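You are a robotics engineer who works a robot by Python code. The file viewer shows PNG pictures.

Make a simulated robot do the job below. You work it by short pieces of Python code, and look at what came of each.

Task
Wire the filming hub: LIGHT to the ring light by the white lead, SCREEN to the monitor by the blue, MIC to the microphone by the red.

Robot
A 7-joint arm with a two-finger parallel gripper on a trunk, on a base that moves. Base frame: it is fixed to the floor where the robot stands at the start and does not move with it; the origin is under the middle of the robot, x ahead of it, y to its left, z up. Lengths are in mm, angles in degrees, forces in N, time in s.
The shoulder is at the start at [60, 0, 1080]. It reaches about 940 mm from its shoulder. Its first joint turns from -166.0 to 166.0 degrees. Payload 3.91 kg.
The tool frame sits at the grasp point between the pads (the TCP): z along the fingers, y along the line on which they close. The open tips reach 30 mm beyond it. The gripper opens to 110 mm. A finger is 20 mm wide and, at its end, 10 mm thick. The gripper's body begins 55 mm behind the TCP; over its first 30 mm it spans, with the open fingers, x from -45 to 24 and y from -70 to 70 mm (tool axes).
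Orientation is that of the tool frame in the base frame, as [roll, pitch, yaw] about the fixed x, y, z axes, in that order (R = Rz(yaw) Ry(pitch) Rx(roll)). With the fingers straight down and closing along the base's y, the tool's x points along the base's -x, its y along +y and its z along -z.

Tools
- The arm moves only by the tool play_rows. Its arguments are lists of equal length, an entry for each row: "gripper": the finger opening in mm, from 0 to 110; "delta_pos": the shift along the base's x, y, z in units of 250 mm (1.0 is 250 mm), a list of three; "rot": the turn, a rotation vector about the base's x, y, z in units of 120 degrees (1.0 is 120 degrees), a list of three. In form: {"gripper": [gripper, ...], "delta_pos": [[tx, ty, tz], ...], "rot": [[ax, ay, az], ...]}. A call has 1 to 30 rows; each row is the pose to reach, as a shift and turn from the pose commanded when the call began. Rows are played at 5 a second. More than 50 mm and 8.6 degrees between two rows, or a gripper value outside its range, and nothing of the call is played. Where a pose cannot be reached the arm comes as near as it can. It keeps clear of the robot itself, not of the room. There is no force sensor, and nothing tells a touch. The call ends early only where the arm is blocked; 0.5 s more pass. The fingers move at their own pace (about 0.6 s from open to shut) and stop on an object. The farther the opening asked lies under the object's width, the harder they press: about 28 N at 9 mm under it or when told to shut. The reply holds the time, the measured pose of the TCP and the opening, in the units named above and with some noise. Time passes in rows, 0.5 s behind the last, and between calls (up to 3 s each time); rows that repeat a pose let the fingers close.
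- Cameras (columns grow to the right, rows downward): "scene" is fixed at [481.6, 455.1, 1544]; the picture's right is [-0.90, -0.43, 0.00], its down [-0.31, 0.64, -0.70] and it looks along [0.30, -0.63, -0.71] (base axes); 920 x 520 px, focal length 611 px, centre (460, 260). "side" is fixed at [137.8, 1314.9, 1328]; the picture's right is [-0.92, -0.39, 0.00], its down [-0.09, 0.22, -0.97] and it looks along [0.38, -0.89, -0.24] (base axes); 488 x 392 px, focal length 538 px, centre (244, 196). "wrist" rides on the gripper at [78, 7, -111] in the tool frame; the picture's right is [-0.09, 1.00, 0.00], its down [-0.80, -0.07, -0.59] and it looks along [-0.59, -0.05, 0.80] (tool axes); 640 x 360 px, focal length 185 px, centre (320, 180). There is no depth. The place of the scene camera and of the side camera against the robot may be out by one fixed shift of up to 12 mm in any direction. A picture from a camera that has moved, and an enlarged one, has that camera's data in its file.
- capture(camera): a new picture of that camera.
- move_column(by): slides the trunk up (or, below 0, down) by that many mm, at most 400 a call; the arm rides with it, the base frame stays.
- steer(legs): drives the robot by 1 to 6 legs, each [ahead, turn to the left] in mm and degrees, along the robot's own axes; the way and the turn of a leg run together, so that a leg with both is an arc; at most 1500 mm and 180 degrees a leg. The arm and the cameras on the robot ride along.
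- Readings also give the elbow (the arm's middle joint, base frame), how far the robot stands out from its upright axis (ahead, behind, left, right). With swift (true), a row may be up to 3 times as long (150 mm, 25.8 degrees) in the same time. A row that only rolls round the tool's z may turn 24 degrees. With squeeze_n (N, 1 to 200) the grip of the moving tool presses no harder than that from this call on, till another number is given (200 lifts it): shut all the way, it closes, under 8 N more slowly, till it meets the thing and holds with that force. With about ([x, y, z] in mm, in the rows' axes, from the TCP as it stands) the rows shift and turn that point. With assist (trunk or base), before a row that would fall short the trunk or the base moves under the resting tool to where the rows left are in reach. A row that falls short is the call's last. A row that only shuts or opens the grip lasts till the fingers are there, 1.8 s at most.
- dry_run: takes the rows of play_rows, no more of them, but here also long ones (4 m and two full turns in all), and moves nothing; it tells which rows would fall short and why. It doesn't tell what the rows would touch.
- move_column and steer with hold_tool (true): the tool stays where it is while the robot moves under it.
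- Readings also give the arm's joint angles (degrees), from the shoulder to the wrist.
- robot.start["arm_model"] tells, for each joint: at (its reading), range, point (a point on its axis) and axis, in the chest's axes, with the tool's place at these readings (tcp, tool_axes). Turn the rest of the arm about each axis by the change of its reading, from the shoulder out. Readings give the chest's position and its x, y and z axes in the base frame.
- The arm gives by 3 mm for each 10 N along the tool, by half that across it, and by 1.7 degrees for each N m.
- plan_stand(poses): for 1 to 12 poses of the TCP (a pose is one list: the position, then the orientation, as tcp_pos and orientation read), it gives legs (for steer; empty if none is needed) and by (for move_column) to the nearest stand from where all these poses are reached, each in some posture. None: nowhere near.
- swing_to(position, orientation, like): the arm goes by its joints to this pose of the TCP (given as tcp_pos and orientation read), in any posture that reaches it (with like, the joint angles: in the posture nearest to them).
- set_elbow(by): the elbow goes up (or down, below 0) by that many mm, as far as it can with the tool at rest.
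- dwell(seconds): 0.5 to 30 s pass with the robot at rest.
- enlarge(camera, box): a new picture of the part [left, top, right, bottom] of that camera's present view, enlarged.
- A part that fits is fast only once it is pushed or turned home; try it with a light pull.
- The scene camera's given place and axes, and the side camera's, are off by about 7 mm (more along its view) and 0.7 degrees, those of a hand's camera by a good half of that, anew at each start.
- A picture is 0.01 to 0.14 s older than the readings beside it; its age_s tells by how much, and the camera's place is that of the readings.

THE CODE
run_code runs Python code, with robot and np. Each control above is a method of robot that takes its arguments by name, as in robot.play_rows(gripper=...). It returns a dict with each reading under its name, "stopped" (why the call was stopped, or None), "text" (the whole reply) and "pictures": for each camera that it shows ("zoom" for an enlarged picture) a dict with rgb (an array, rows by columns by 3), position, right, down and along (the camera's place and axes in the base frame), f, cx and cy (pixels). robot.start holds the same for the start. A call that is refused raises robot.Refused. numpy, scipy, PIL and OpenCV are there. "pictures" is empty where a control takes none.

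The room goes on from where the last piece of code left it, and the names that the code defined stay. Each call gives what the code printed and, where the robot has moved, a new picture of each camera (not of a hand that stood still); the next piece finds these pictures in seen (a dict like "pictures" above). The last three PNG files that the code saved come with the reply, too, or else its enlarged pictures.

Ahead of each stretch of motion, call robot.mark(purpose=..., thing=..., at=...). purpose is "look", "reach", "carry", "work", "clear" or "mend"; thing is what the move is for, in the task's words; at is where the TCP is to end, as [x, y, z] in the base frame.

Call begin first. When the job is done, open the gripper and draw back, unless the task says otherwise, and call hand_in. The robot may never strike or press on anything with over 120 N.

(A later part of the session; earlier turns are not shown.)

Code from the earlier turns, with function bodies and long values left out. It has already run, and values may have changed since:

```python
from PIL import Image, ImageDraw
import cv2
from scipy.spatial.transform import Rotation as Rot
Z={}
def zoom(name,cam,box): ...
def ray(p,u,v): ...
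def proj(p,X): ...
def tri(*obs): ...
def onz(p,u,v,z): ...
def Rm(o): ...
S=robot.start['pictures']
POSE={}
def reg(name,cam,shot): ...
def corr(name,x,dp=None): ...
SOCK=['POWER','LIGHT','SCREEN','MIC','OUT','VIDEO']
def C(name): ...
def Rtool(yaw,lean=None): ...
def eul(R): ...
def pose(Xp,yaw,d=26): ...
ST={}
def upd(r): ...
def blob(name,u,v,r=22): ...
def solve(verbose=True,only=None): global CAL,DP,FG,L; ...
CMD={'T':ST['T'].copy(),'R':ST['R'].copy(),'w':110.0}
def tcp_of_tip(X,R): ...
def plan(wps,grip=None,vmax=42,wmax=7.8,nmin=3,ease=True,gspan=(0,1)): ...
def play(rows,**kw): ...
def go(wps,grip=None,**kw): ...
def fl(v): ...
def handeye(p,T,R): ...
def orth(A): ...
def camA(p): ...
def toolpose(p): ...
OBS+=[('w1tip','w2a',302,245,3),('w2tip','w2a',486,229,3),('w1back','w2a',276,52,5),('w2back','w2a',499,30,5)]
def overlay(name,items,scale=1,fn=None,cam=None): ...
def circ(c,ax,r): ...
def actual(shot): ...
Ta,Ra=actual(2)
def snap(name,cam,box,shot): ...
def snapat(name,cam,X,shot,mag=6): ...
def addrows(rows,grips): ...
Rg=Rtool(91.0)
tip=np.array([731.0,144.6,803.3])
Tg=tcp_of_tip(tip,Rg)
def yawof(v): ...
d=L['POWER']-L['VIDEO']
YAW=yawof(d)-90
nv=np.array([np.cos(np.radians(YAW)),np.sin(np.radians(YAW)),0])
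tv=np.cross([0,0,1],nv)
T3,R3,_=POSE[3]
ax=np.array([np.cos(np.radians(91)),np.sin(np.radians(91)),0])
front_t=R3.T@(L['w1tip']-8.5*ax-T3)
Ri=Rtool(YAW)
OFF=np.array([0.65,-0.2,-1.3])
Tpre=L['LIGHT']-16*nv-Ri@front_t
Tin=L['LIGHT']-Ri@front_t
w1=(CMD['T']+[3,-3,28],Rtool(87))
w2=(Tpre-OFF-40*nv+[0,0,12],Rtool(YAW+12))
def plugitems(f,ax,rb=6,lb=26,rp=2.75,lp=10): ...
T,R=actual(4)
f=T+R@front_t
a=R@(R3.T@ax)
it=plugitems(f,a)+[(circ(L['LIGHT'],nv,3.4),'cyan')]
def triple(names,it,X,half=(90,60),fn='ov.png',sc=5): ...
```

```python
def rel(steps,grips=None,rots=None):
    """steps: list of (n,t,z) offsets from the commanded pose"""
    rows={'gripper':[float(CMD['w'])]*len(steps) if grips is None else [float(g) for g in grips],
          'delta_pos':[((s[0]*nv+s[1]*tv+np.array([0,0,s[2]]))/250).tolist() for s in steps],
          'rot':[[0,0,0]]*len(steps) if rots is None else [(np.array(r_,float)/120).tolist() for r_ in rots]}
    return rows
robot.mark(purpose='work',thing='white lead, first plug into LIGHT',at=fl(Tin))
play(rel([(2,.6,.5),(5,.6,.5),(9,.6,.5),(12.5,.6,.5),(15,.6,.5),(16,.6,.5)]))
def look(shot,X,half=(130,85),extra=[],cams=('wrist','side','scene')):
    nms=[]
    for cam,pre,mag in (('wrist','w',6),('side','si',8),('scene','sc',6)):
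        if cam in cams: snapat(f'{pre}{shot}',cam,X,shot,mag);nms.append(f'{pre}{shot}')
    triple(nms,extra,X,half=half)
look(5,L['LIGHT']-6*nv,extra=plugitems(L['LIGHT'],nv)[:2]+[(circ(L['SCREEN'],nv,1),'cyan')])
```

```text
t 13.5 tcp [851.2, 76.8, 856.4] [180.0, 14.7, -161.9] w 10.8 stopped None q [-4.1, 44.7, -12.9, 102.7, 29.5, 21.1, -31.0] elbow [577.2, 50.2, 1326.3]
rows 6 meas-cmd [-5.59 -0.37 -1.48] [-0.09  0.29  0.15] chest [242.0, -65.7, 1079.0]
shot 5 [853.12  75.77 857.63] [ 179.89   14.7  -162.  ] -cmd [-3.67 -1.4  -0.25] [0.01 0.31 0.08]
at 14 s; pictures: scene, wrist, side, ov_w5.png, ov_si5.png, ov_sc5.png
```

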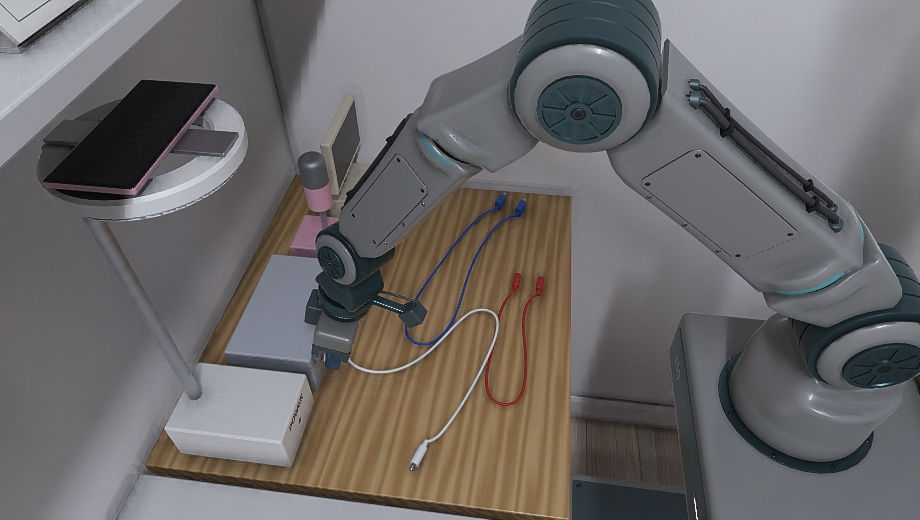

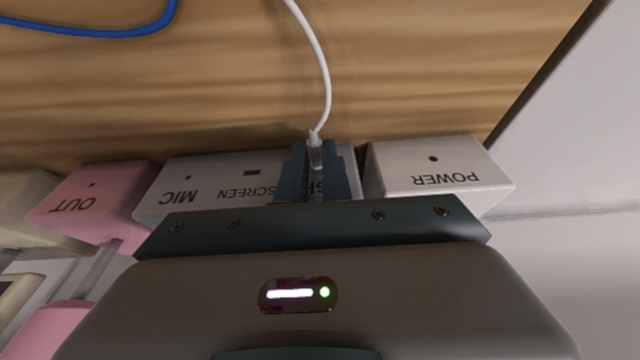

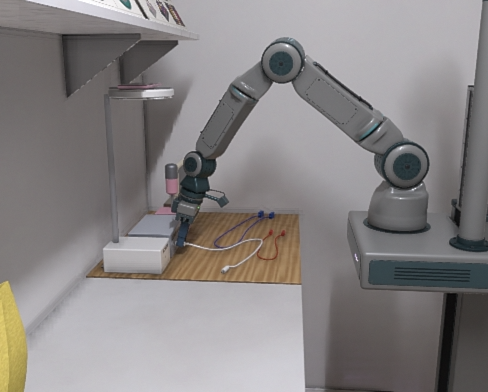

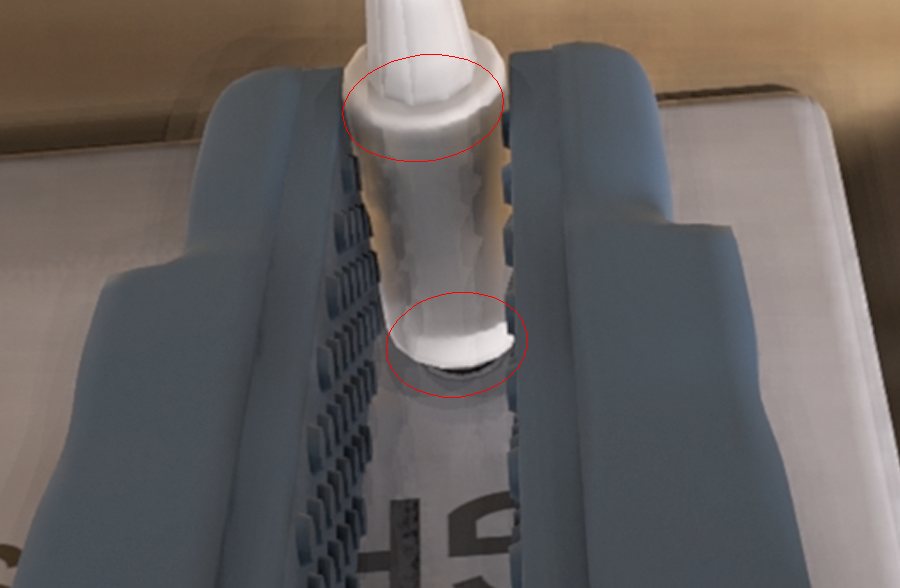

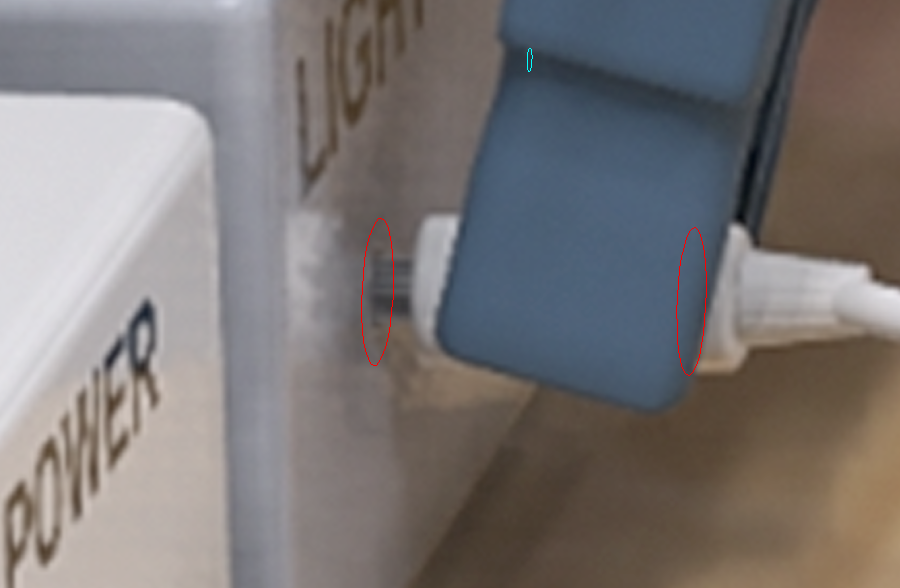

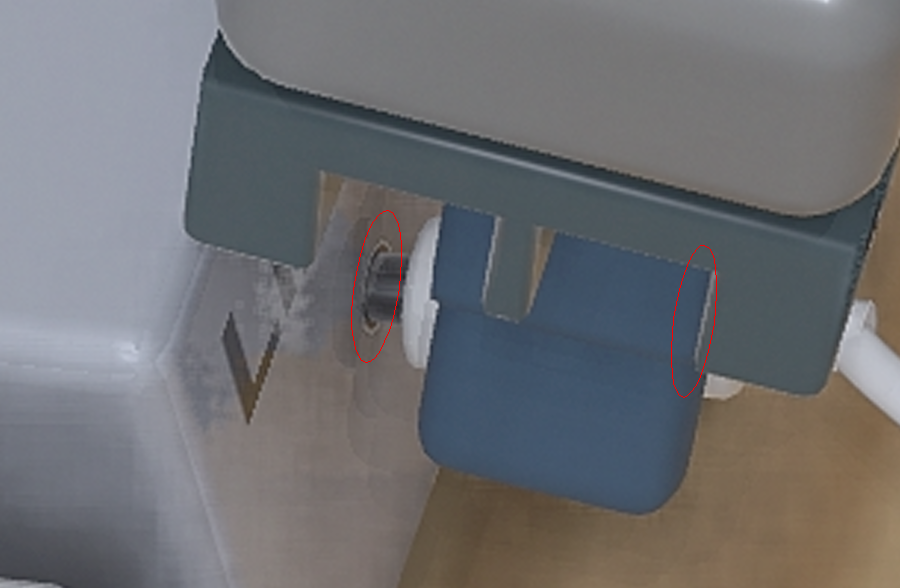

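```python
play(rel([(1.5,0,-.4),(3,0,-.4),(4.5,0,-.4)]))
look(6,L['LIGHT']-6*nv,extra=plugitems(L['LIGHT'],nv)[:2])
```

```text
t 14.4 tcp [855.7, 78.3, 857.8] [179.9, 14.6, -162.1] w 10.8 stopped None q [-4.4, 45.2, -13.2, 101.7, 29.3, 21.8, -30.5] elbow [578.5, 57.4, 1320.2]
rows 3 meas-cmd [-5.37 -0.26  0.32] [-0.03  0.41 -0.03] chest [241.9, -65.8, 1079.0]
shot 6 [857.95  76.4  858.01] [ 179.98   14.69 -161.99] -cmd [-3.12 -2.16  0.53] [-0.08  0.3   0.06]
at 14 s; pictures: scene, wrist, side, ov_w6.png, ov_si6.png, ov_sc6.png
```

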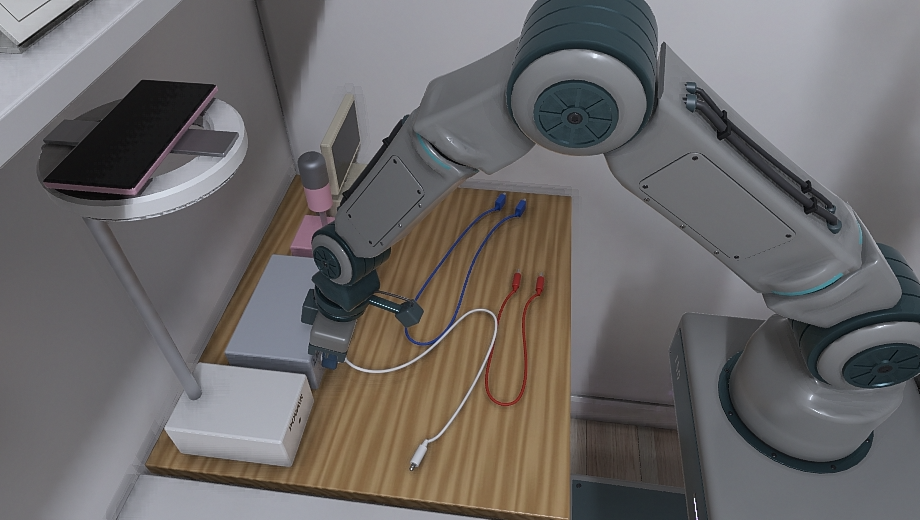

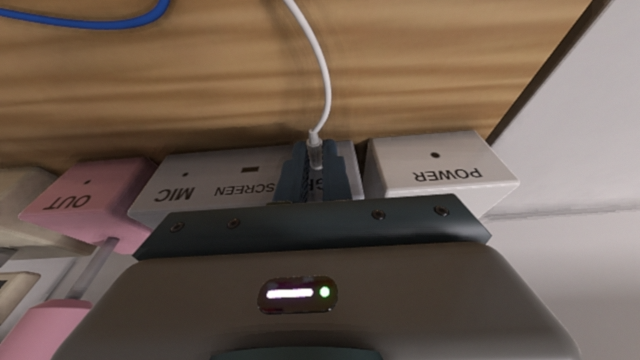

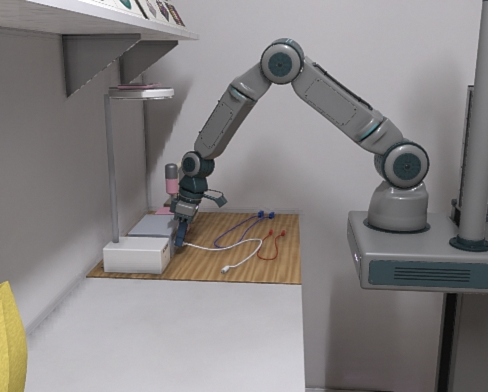

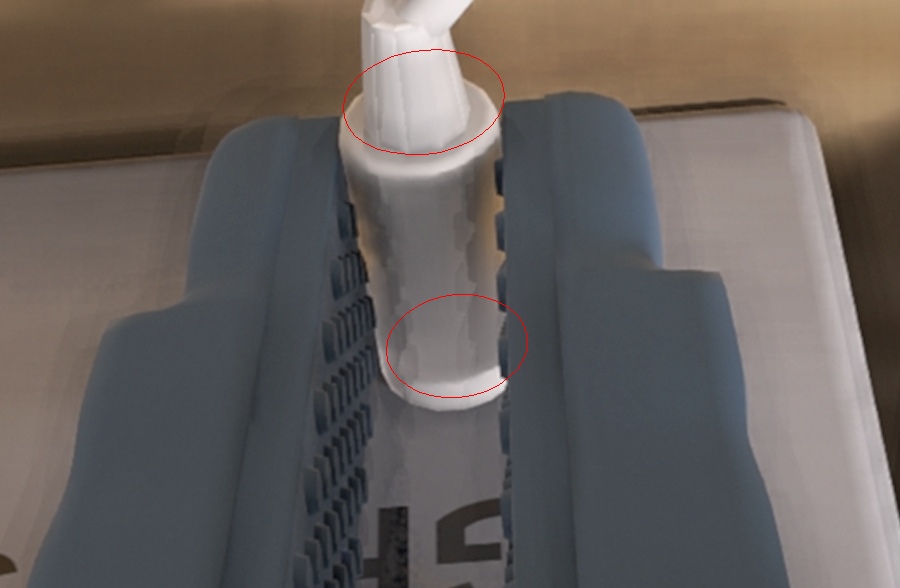

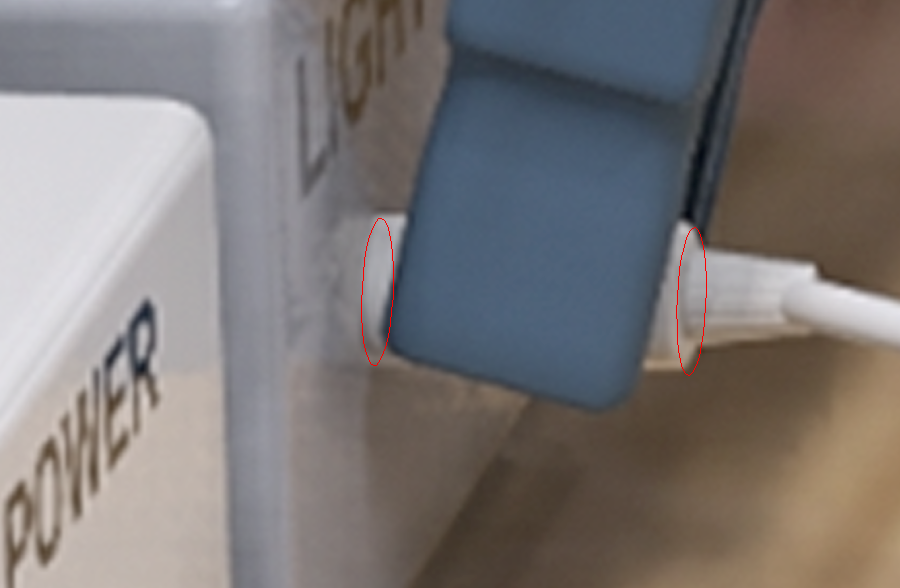

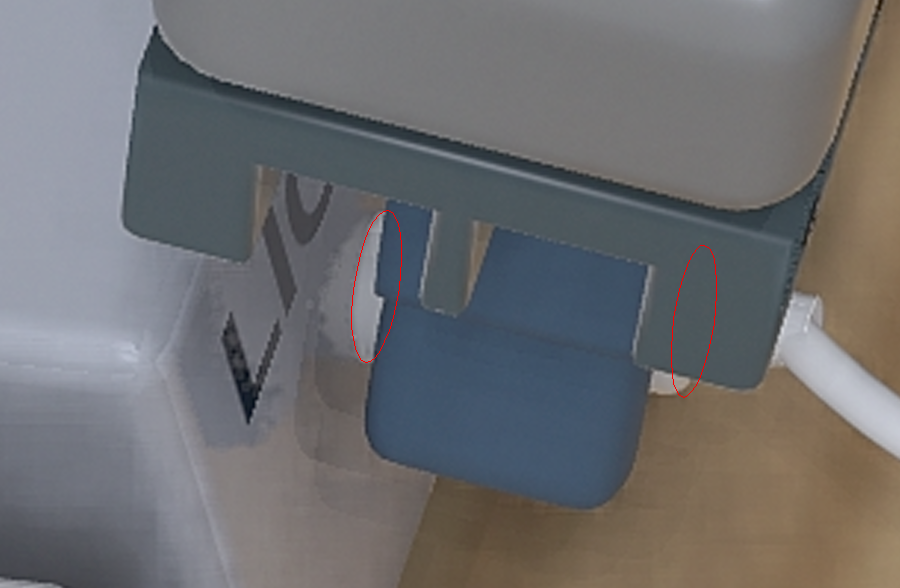

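```python
play(rel([(1,0,0),(-2,0,0),(-5,0,0),(-7,0,0)]))
look(7,L['LIGHT']-6*nv,extra=plugitems(L['LIGHT'],nv)[:2],cams=('side','scene'))
snapat('sc7b','scene',L['w2tip']-[0,22,0],7)
```

```text
t 15.3 tcp [855.4, 78.2, 857.6] [-180.0, 15.2, -161.8] w 10.8 stopped None q [-3.9, 44.8, -12.6, 102.5, 29.5, 20.7, -31.1] elbow [578.7, 52.7, 1324.5]
rows 4 meas-cmd [0.99 1.8  0.12] [ 0.06 -0.19  0.25] chest [243.8, -63.9, 1079.9]
shot 7 [857.38  76.39 856.32] [ 179.99   15.25 -161.8 ] -cmd [ 2.97 -0.01 -1.15] [ 0.09 -0.23  0.25]
at 15 s; pictures: scene, wrist, side, ov_si7.png, ov_sc7.png
```

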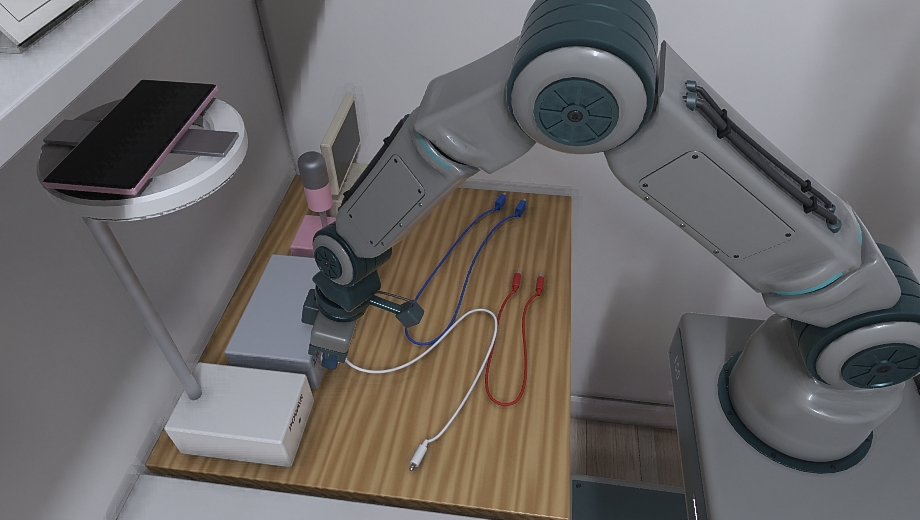

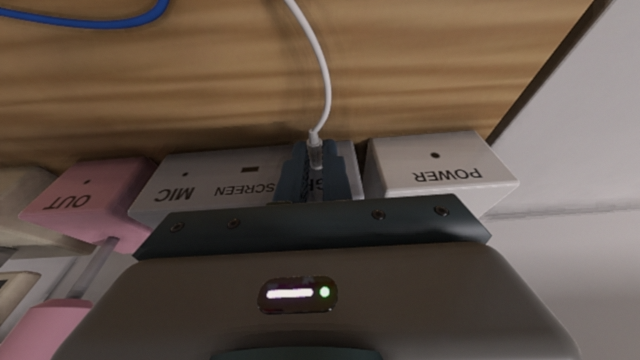

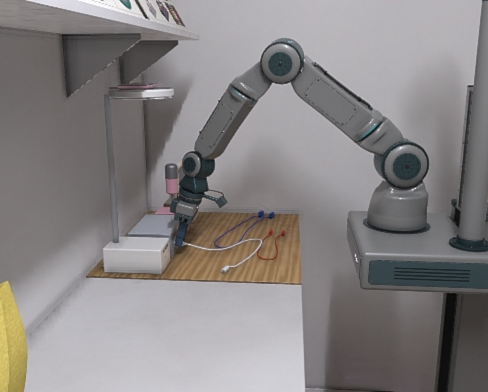

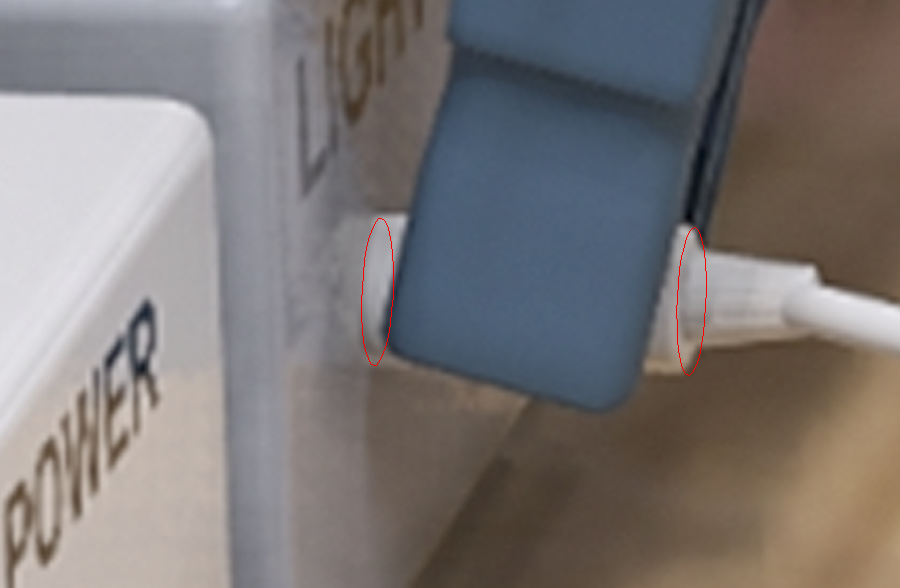

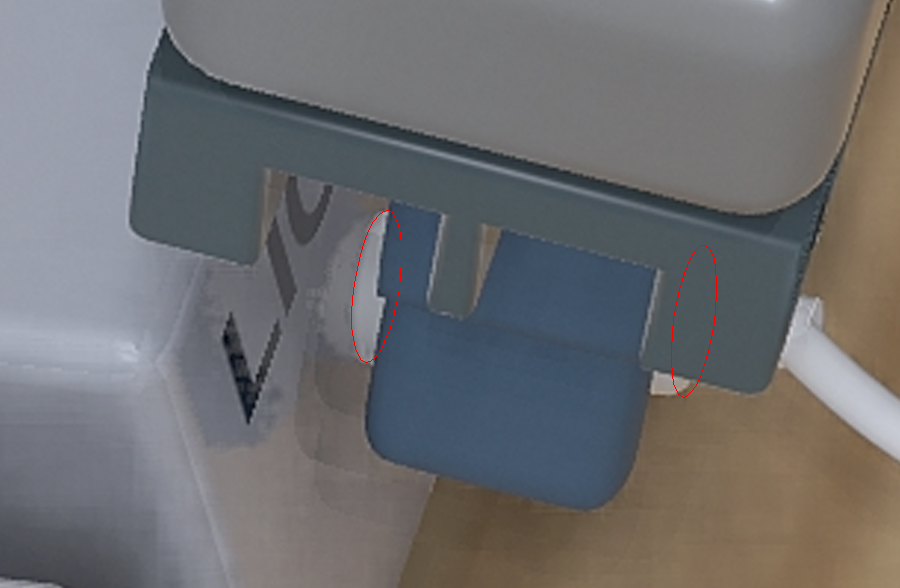

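```python
ax2=L['w2tip']-L['w2back'];ax2[2]=0;ax2/=np.linalg.norm(ax2);f2=L['w2tip']-8.5*ax2;print(f2,yawof(ax2))
snapat('si7b','side',f2-13*ax2,7,8)
triple(['sc7b','si7b'],plugitems(f2,ax2),f2-13*ax2,half=(160,110))
```

```text
[691.85 156.93 805.45] 90.82147873734584
at 15 s; pictures: ov_sc7b.png, ov_si7b.png
```

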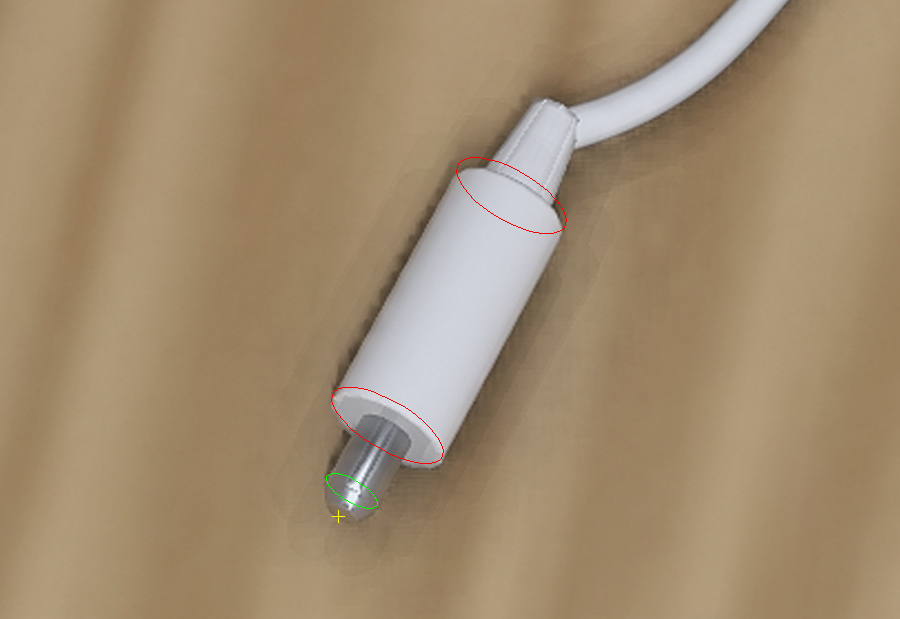

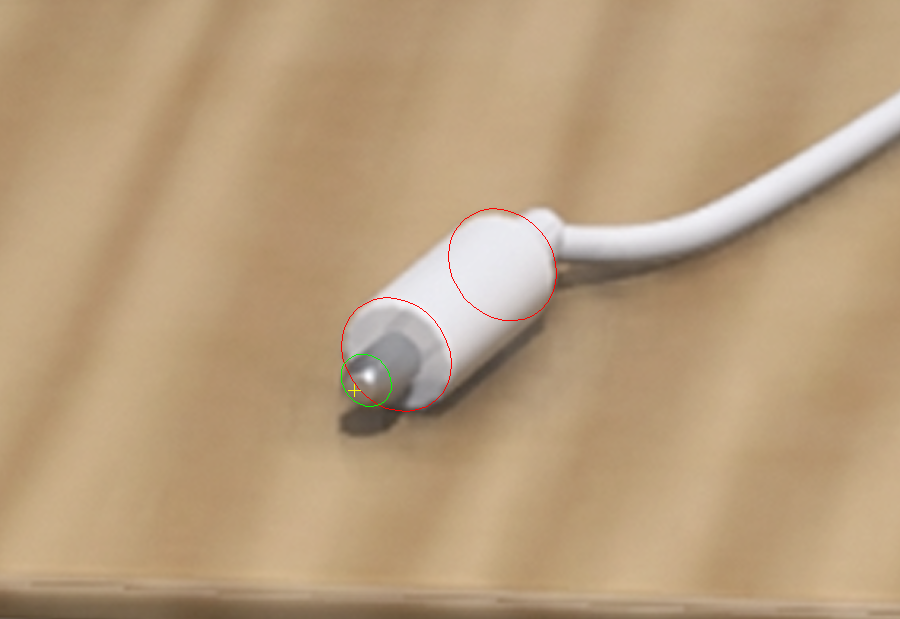

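```python
def cat(*parts):
    """join plans made one after the other (each a function of CMD) into one list of rows"""
    T0_,R0_,w0_=CMD['T'].copy(),CMD['R'].copy(),CMD['w'];out={'gripper':[],'delta_pos':[],'rot':[]}
    for fn in parts:
        rows=fn()
        for g,dp,ro in zip(rows['gripper'],rows['delta_pos'],rows['rot']):
            T=CMD['T']+np.array(dp)*250;R=Rot.from_rotvec(np.radians(np.array(ro)*120)).as_matrix()@CMD['R']
            out['gripper'].append(g);out['delta_pos'].append(((T-T0_)/250).tolist());out['rot'].append((np.degrees(Rot.from_matrix(R@R0_.T).as_rotvec())/120).tolist())
        CMD['T'],CMD['R'],CMD['w']=T,R,g
    CMD['T'],CMD['R'],CMD['w']=T0_,R0_,w0_
    return out
def release(w=30,up=24):
    Tn=CMD['T']-CMD['R'][:,2]*up
    robot.mark(purpose='clear',thing=THING,at=fl(Tn))
    zz=CMD['R'][:,2];s=lambda k:(-k*(zz@nv),-k*(zz@tv),-k*zz[2])
    return play(rel([s(0),s(up*.3),s(up)],grips=[w]*3))
THING='white lead, first plug'
release()
OFFG=np.array([0.65,-0.12,-0.86])
Rg=Rtool(90.8);tip=f2-13*ax2;tip[2]=803.2;Tg=tcp_of_tip(tip,Rg)
THING='white lead, second plug'
robot.mark(purpose='reach',thing=THING,at=fl(Tg))
rows=plan([(CMD['T']-45*nv+[0,0,15],Rtool(YAW+15)),(Tg-OFFG+[6,-3,38],Rtool(87)),(Tg-OFFG+[0,0,16],Rg),(Tg-OFFG,Rg)],grip=28,vmax=30)
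play(addrows(rows,[0]))
snapat('w8','wrist',tip,8,6);snapat('si8','side',tip,8,8);snapat('sc8','scene',tip,8)
triple(['w8','si8','sc8'],plugitems(f2,ax2),f2-13*ax2,half=(160,110))
```

```text
t 16.6 tcp [849.4, 75.3, 879.0] [-180.0, 15.2, -161.8] w 29.7 stopped None q [-5.9, 41.9, -15.4, 104.3, 31.6, 22.4, -32.9] elbow [562.2, 56.6, 1338.5]
rows 3 meas-cmd [ 0.9   0.81 -1.66] [ 0.06 -0.19  0.25] chest [243.4, -65.0, 1079.3]
t 19.9 tcp [692.7, 137.2, 832.2] [179.9, 14.8, -89.1] w 10.9 stopped None q [13.7, 40.7, 17.2, 122.5, 13.1, 14.3, -86.8] elbow [575.0, -17.8, 1346.4]
rows 14 meas-cmd [ 1.2   0.91 -0.84] [-0.2   0.09  0.13] chest [243.0, -66.1, 1079.2]
shot 8 [694.33 135.13 831.94] [179.96  14.98 -89.06] -cmd [ 2.83 -1.16 -1.1 ] [-0.02  0.04  0.15]
at 20 s; pictures: scene, wrist, side, ov_w8.png, ov_si8.png, ov_sc8.png
```

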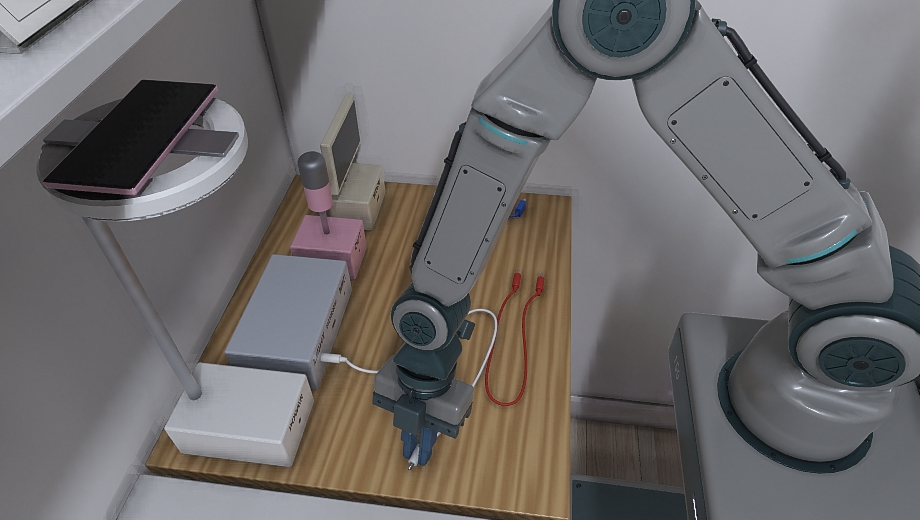

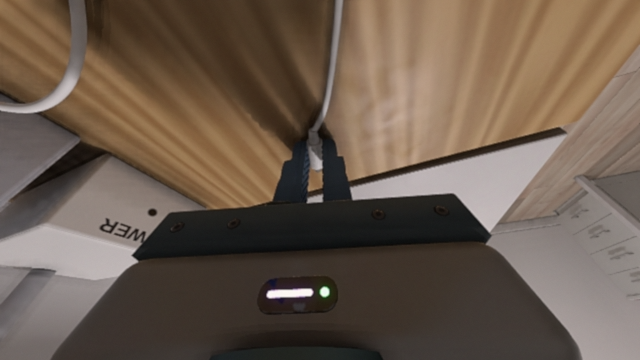

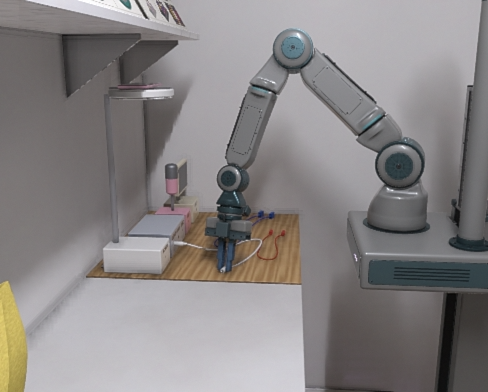

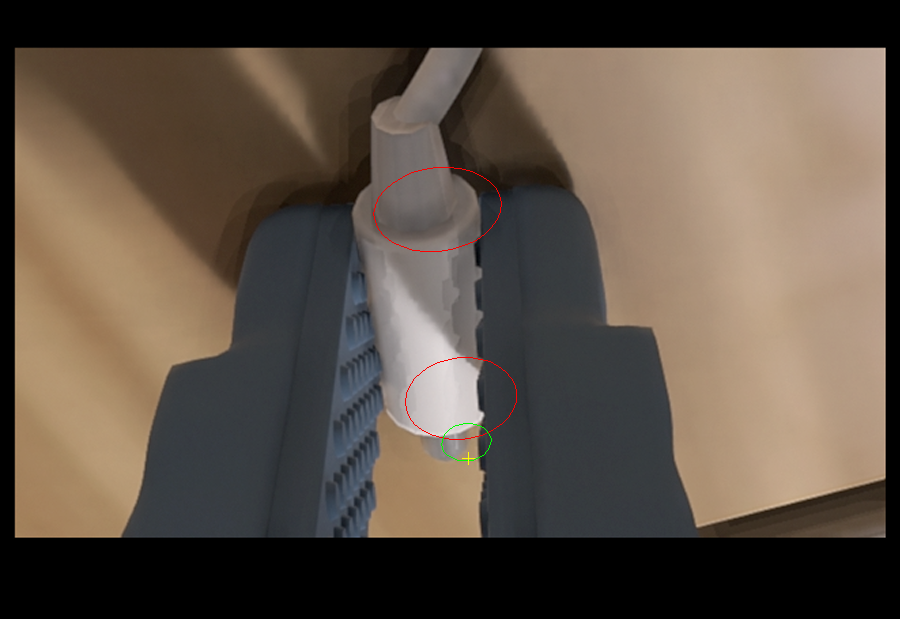

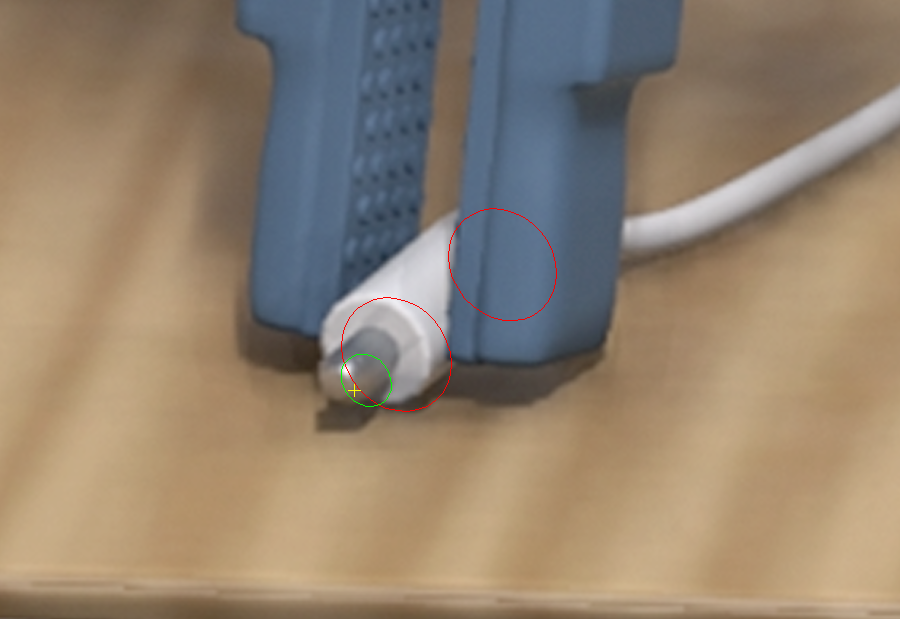

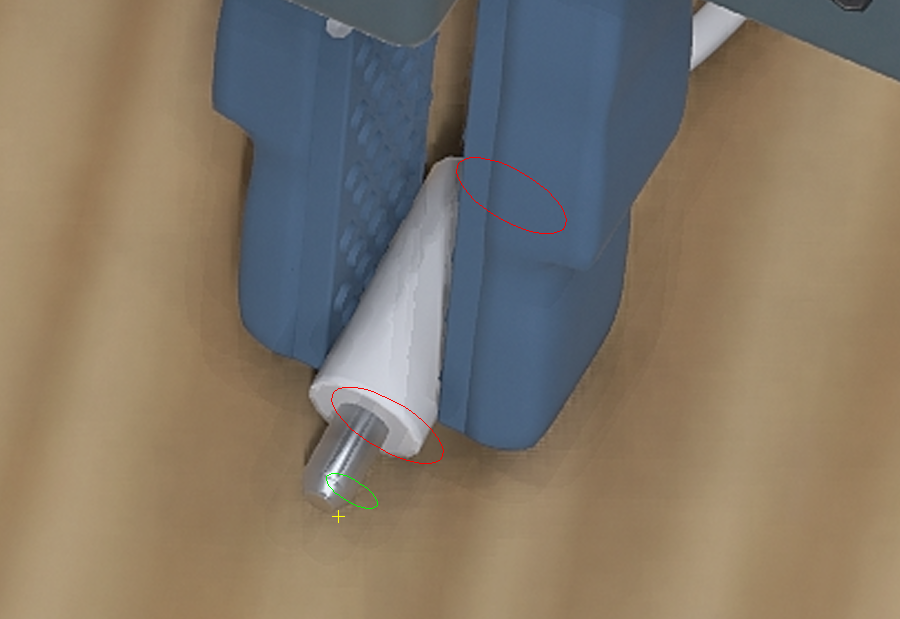

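```python
T8,R8,_=POSE[8];front_t=R8.T@(f2+[2.4,0.2,-.2]-T8);ax_t=R8.T@ax2;front_t[1]=0;print(front_t,ax_t)
OFF=np.array([2.3,-0.6,-0.9])
sock='POWER'
Tpre=L[sock]-15*nv-Ri@front_t;Tin=L[sock]-Ri@front_t
robot.mark(purpose='carry',thing='white lead, second plug to the ring light',at=fl(Tin))
go([(CMD['T']+[4,3,26],Rtool(87)),(Tpre-OFF-40*nv+[0,0,10],Rtool(YAW+12)),(Tpre-OFF,Ri)],vmax=30)
def held(shot,sock,kw={},d=(0,0,0),half=(130,85),rs=3.4,new=True):
    X=L[sock]-10*nv
    if new: snapat(f'w{shot}','wrist',X,shot,6);snapat(f'si{shot}','side',X,shot,8);snapat(f'sc{shot}','scene',X,shot)
    T,R=actual(shot);f=T+R@front_t+d[0]*nv+d[1]*tv+[0,0,d[2]];a=R@ax_t
    print('rel n,t,z',np.array([(f-L[sock])@nv,(f-L[sock])@tv,(f-L[sock])[2]]))
    triple([f'w{shot}',f'si{shot}',f'sc{shot}'],plugitems(f,a,**kw)+[(circ(L[sock],nv,rs),'cyan')],f,half=half)
held(9,sock)
```

```text
[-14.35   0.    31.47] [-0.97 -0.    0.26]
t 22.7 tcp [810.2, 168.4, 858.3] [-179.8, 15.3, -161.9] w 10.8 stopped None q [-21.4, 44.4, -20.2, 106.2, 37.6, 19.5, -26.4] elbow [535.0, 125.5, 1325.4]
rows 12 meas-cmd [ 1.71  0.61 -0.04] [-0.09 -0.35  0.09] chest [242.9, -64.4, 1080.0]
shot 9 [809.36 167.26 858.78] [-179.88   15.43 -161.9 ] -cmd [ 0.87 -0.53  0.43] [ 0.02 -0.45  0.11]
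rel n,t,z [-16.14   0.49   1.5 ]
at 23 s; pictures: scene, wrist, side, ov_w9.png, ov_si9.png, ov_sc9.png
```

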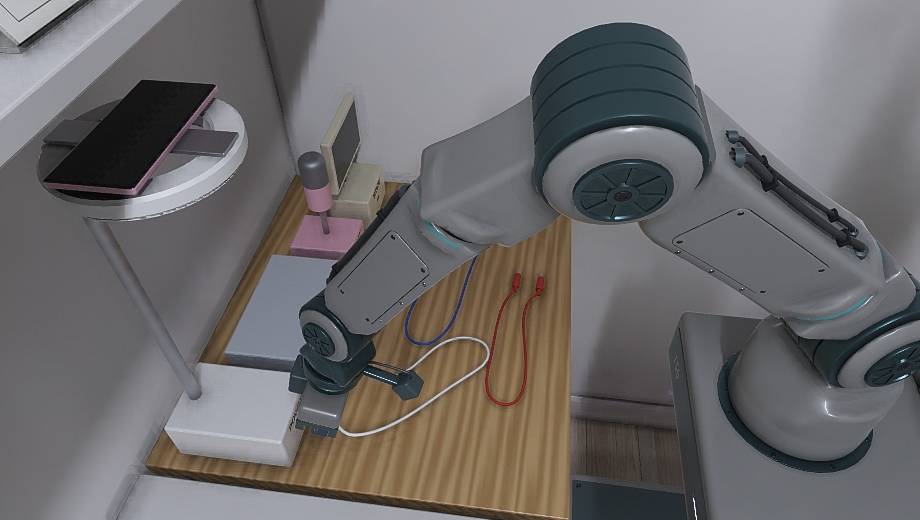

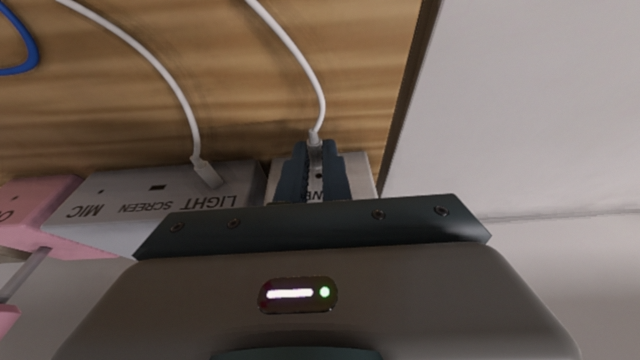

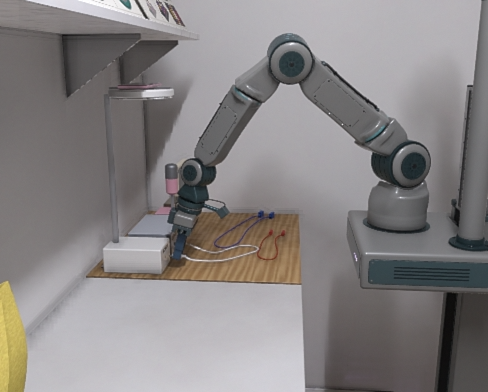

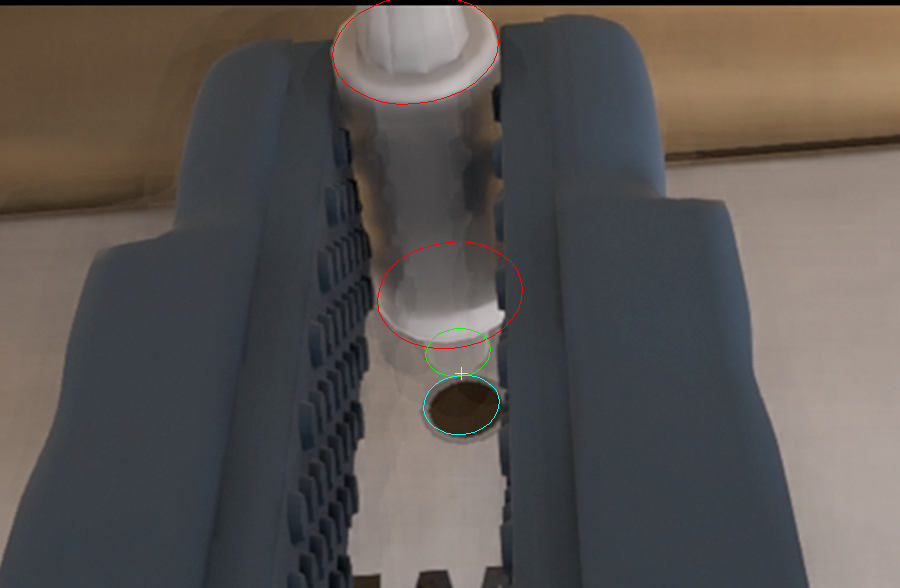

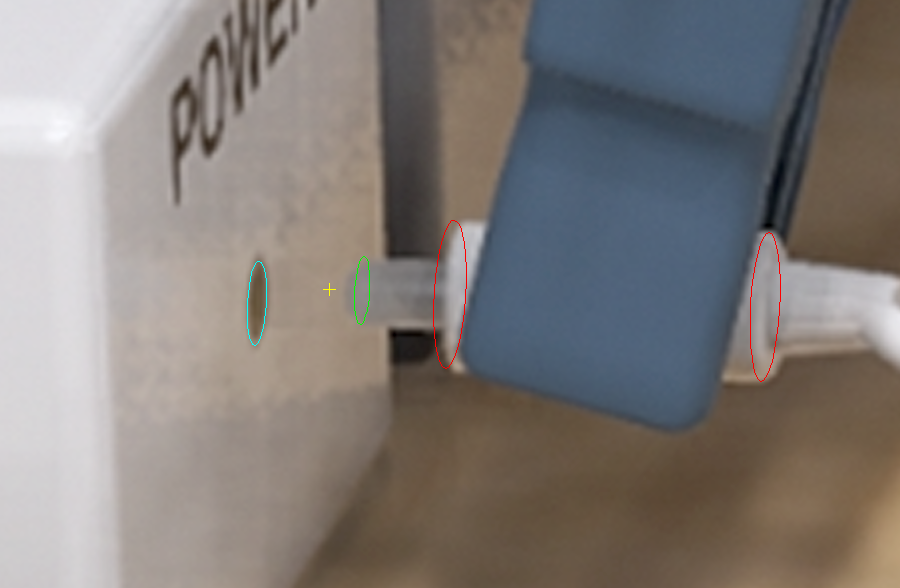

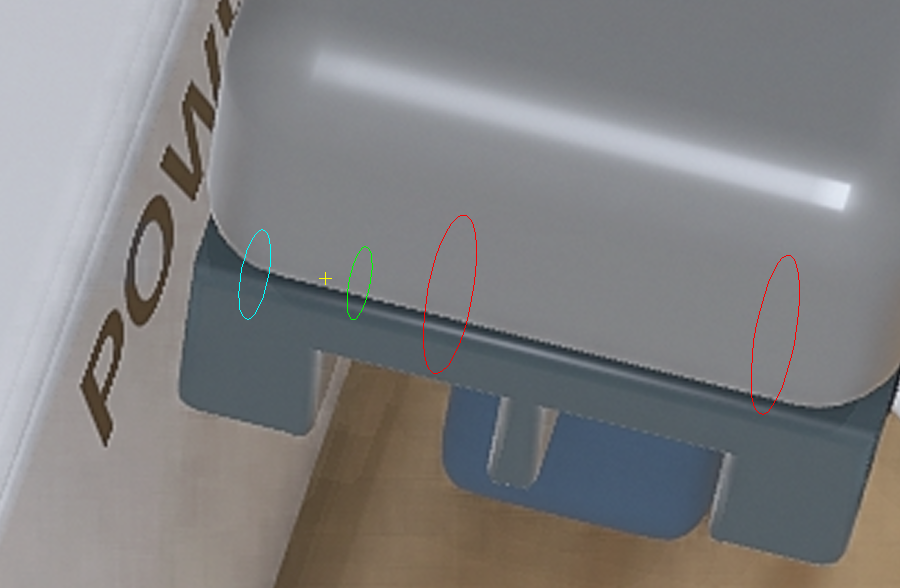

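```python
robot.mark(purpose='work',thing='white lead, second plug into the ring light',at=fl(Tin))
def push(gap,dt,dz,over=6.0,lp=10):
    ns=[(gap-lp)*.5,gap-lp+.5,gap-lp+4,gap-2,gap+1.5,gap+over-1.8,gap+over]
    return play(rel([(n,dt,dz) for n in ns]))
push(17.2,-.2,-1.3)
look(10,L[sock]-6*nv,extra=plugitems(L[sock],nv)[:2],cams=('wrist','side'))
```

```text
t 24.3 tcp [826.2, 173.3, 856.5] [-179.9, 14.5, -162.0] w 10.8 stopped None q [-21.7, 46.9, -21.8, 101.5, 36.5, 23.3, -24.4] elbow [540.7, 134.6, 1315.8]
rows 7 meas-cmd [-4.42 -1.45 -0.54] [-0.25  0.45  0.02] chest [241.0, -65.7, 1080.8]
shot 10 [825.87 172.65 857.83] [-179.84   14.41 -162.05] -cmd [-4.76 -2.1   0.79] [-0.33  0.51 -0.04]
at 24 s; pictures: scene, wrist, side, ov_w10.png, ov_si10.png
```

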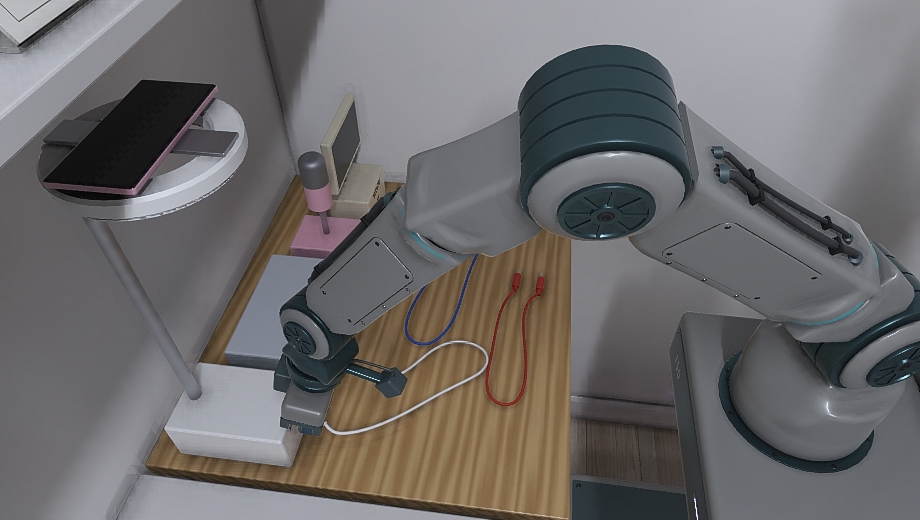

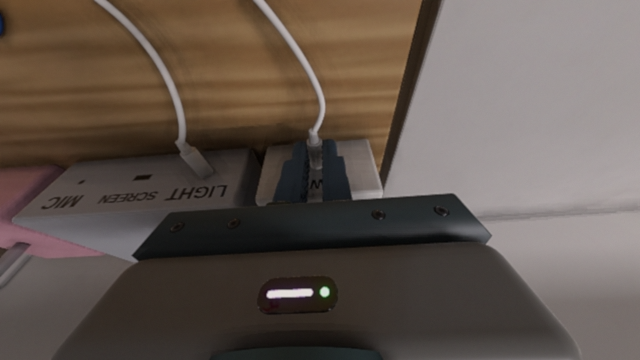

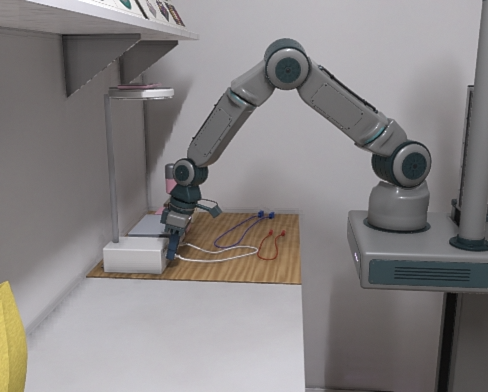

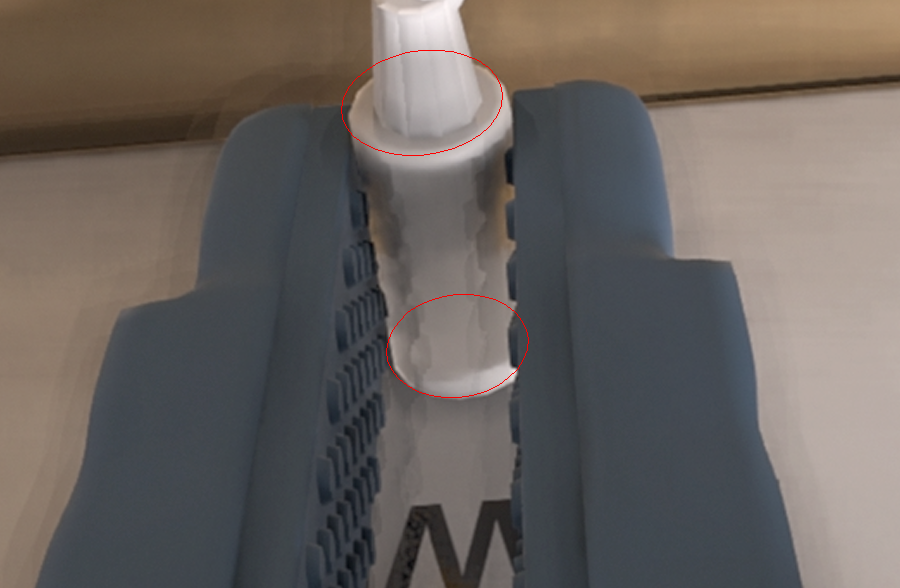

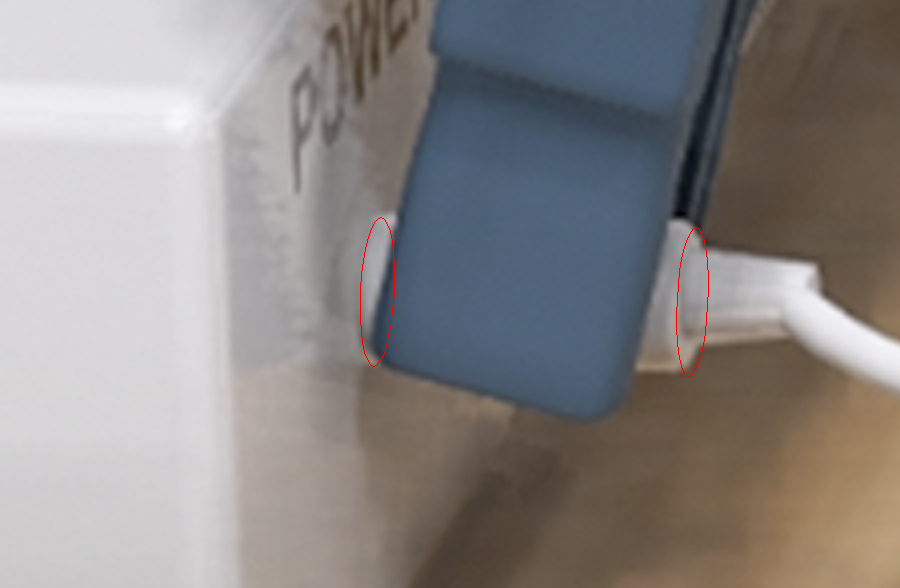

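```python
play(rel([(-3,0,0),(-6,0,0),(-7.8,0,0)]))
look(11,L[sock]-6*nv,extra=plugitems(L[sock],nv)[:2],cams=('side',))
def boxitems(c,ax,up,l=25,a=9.5,b=19,col='red'):
    """c: centre of front face; a: size across, b: size along up"""
    ax=np.array(ax,float);up=np.array(up,float);s=np.cross(up,ax)
    q=[c+s*a/2*i+up*b/2*j for i,j in ((1,1),(1,-1),(-1,-1),(-1,1),(1,1))];q=np.array(q)
    return [(q,col),(q-l*ax,col)]+[([p,p-l*ax],col) for p in q[:4]]
for k in L:
    if k[0]=='b': print(k,L[k])
# socket size
c=C('w4m')
def onplane(c,u,v,X0,nrm):
    o,d=ray(c,u,v);return o+d*((X0-o)@nrm)/(d@nrm)
Image.fromarray(Z['w4m']['rgb']).resize((1280,720),Image.LANCZOS).save('a.png')
for uv in [(501,65),(510,105),(464,236),(455,196)]:
    X=onplane(C('sc_s4'),*uv,L['SCREEN'],nv)-L['SCREEN'];print(X@tv,X[2])
```

```text
t 25.1 tcp [825.9, 173.2, 856.2] [-179.8, 15.1, -162.0] w 10.8 stopped None q [-21.5, 46.3, -21.2, 102.4, 36.8, 21.9, -24.9] elbow [542.4, 134.6, 1317.6]
rows 3 meas-cmd [ 2.7   0.85 -0.84] [-0.15 -0.15 -0.01] chest [243.8, -65.3, 1080.7]
shot 11 [826.02 170.68 857.37] [-179.85   15.15 -162.01] -cmd [ 2.82 -1.67  0.32] [-0.09 -0.19  0.  ]
b1back [ 790.01 -334.02  810.42]
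b1botrear_r [ 785.35 -344.38  800.63]
b1topfront_r [ 785.1  -369.41  819.19]
b1toprear_l [ 795.34 -344.5   818.91]
b1toprear_r [ 786.   -344.98  818.93]
b2back [ 750.07 -333.3   810.68]
-7.934229333911562 2.973694018996639
-7.833966705723601 -2.7731624422528967
7.629151131072154 -2.783749473531998
7.462168483965068 2.8954769147586603
at 25 s; pictures: scene, wrist, side, ov_si11.png, a.png
```

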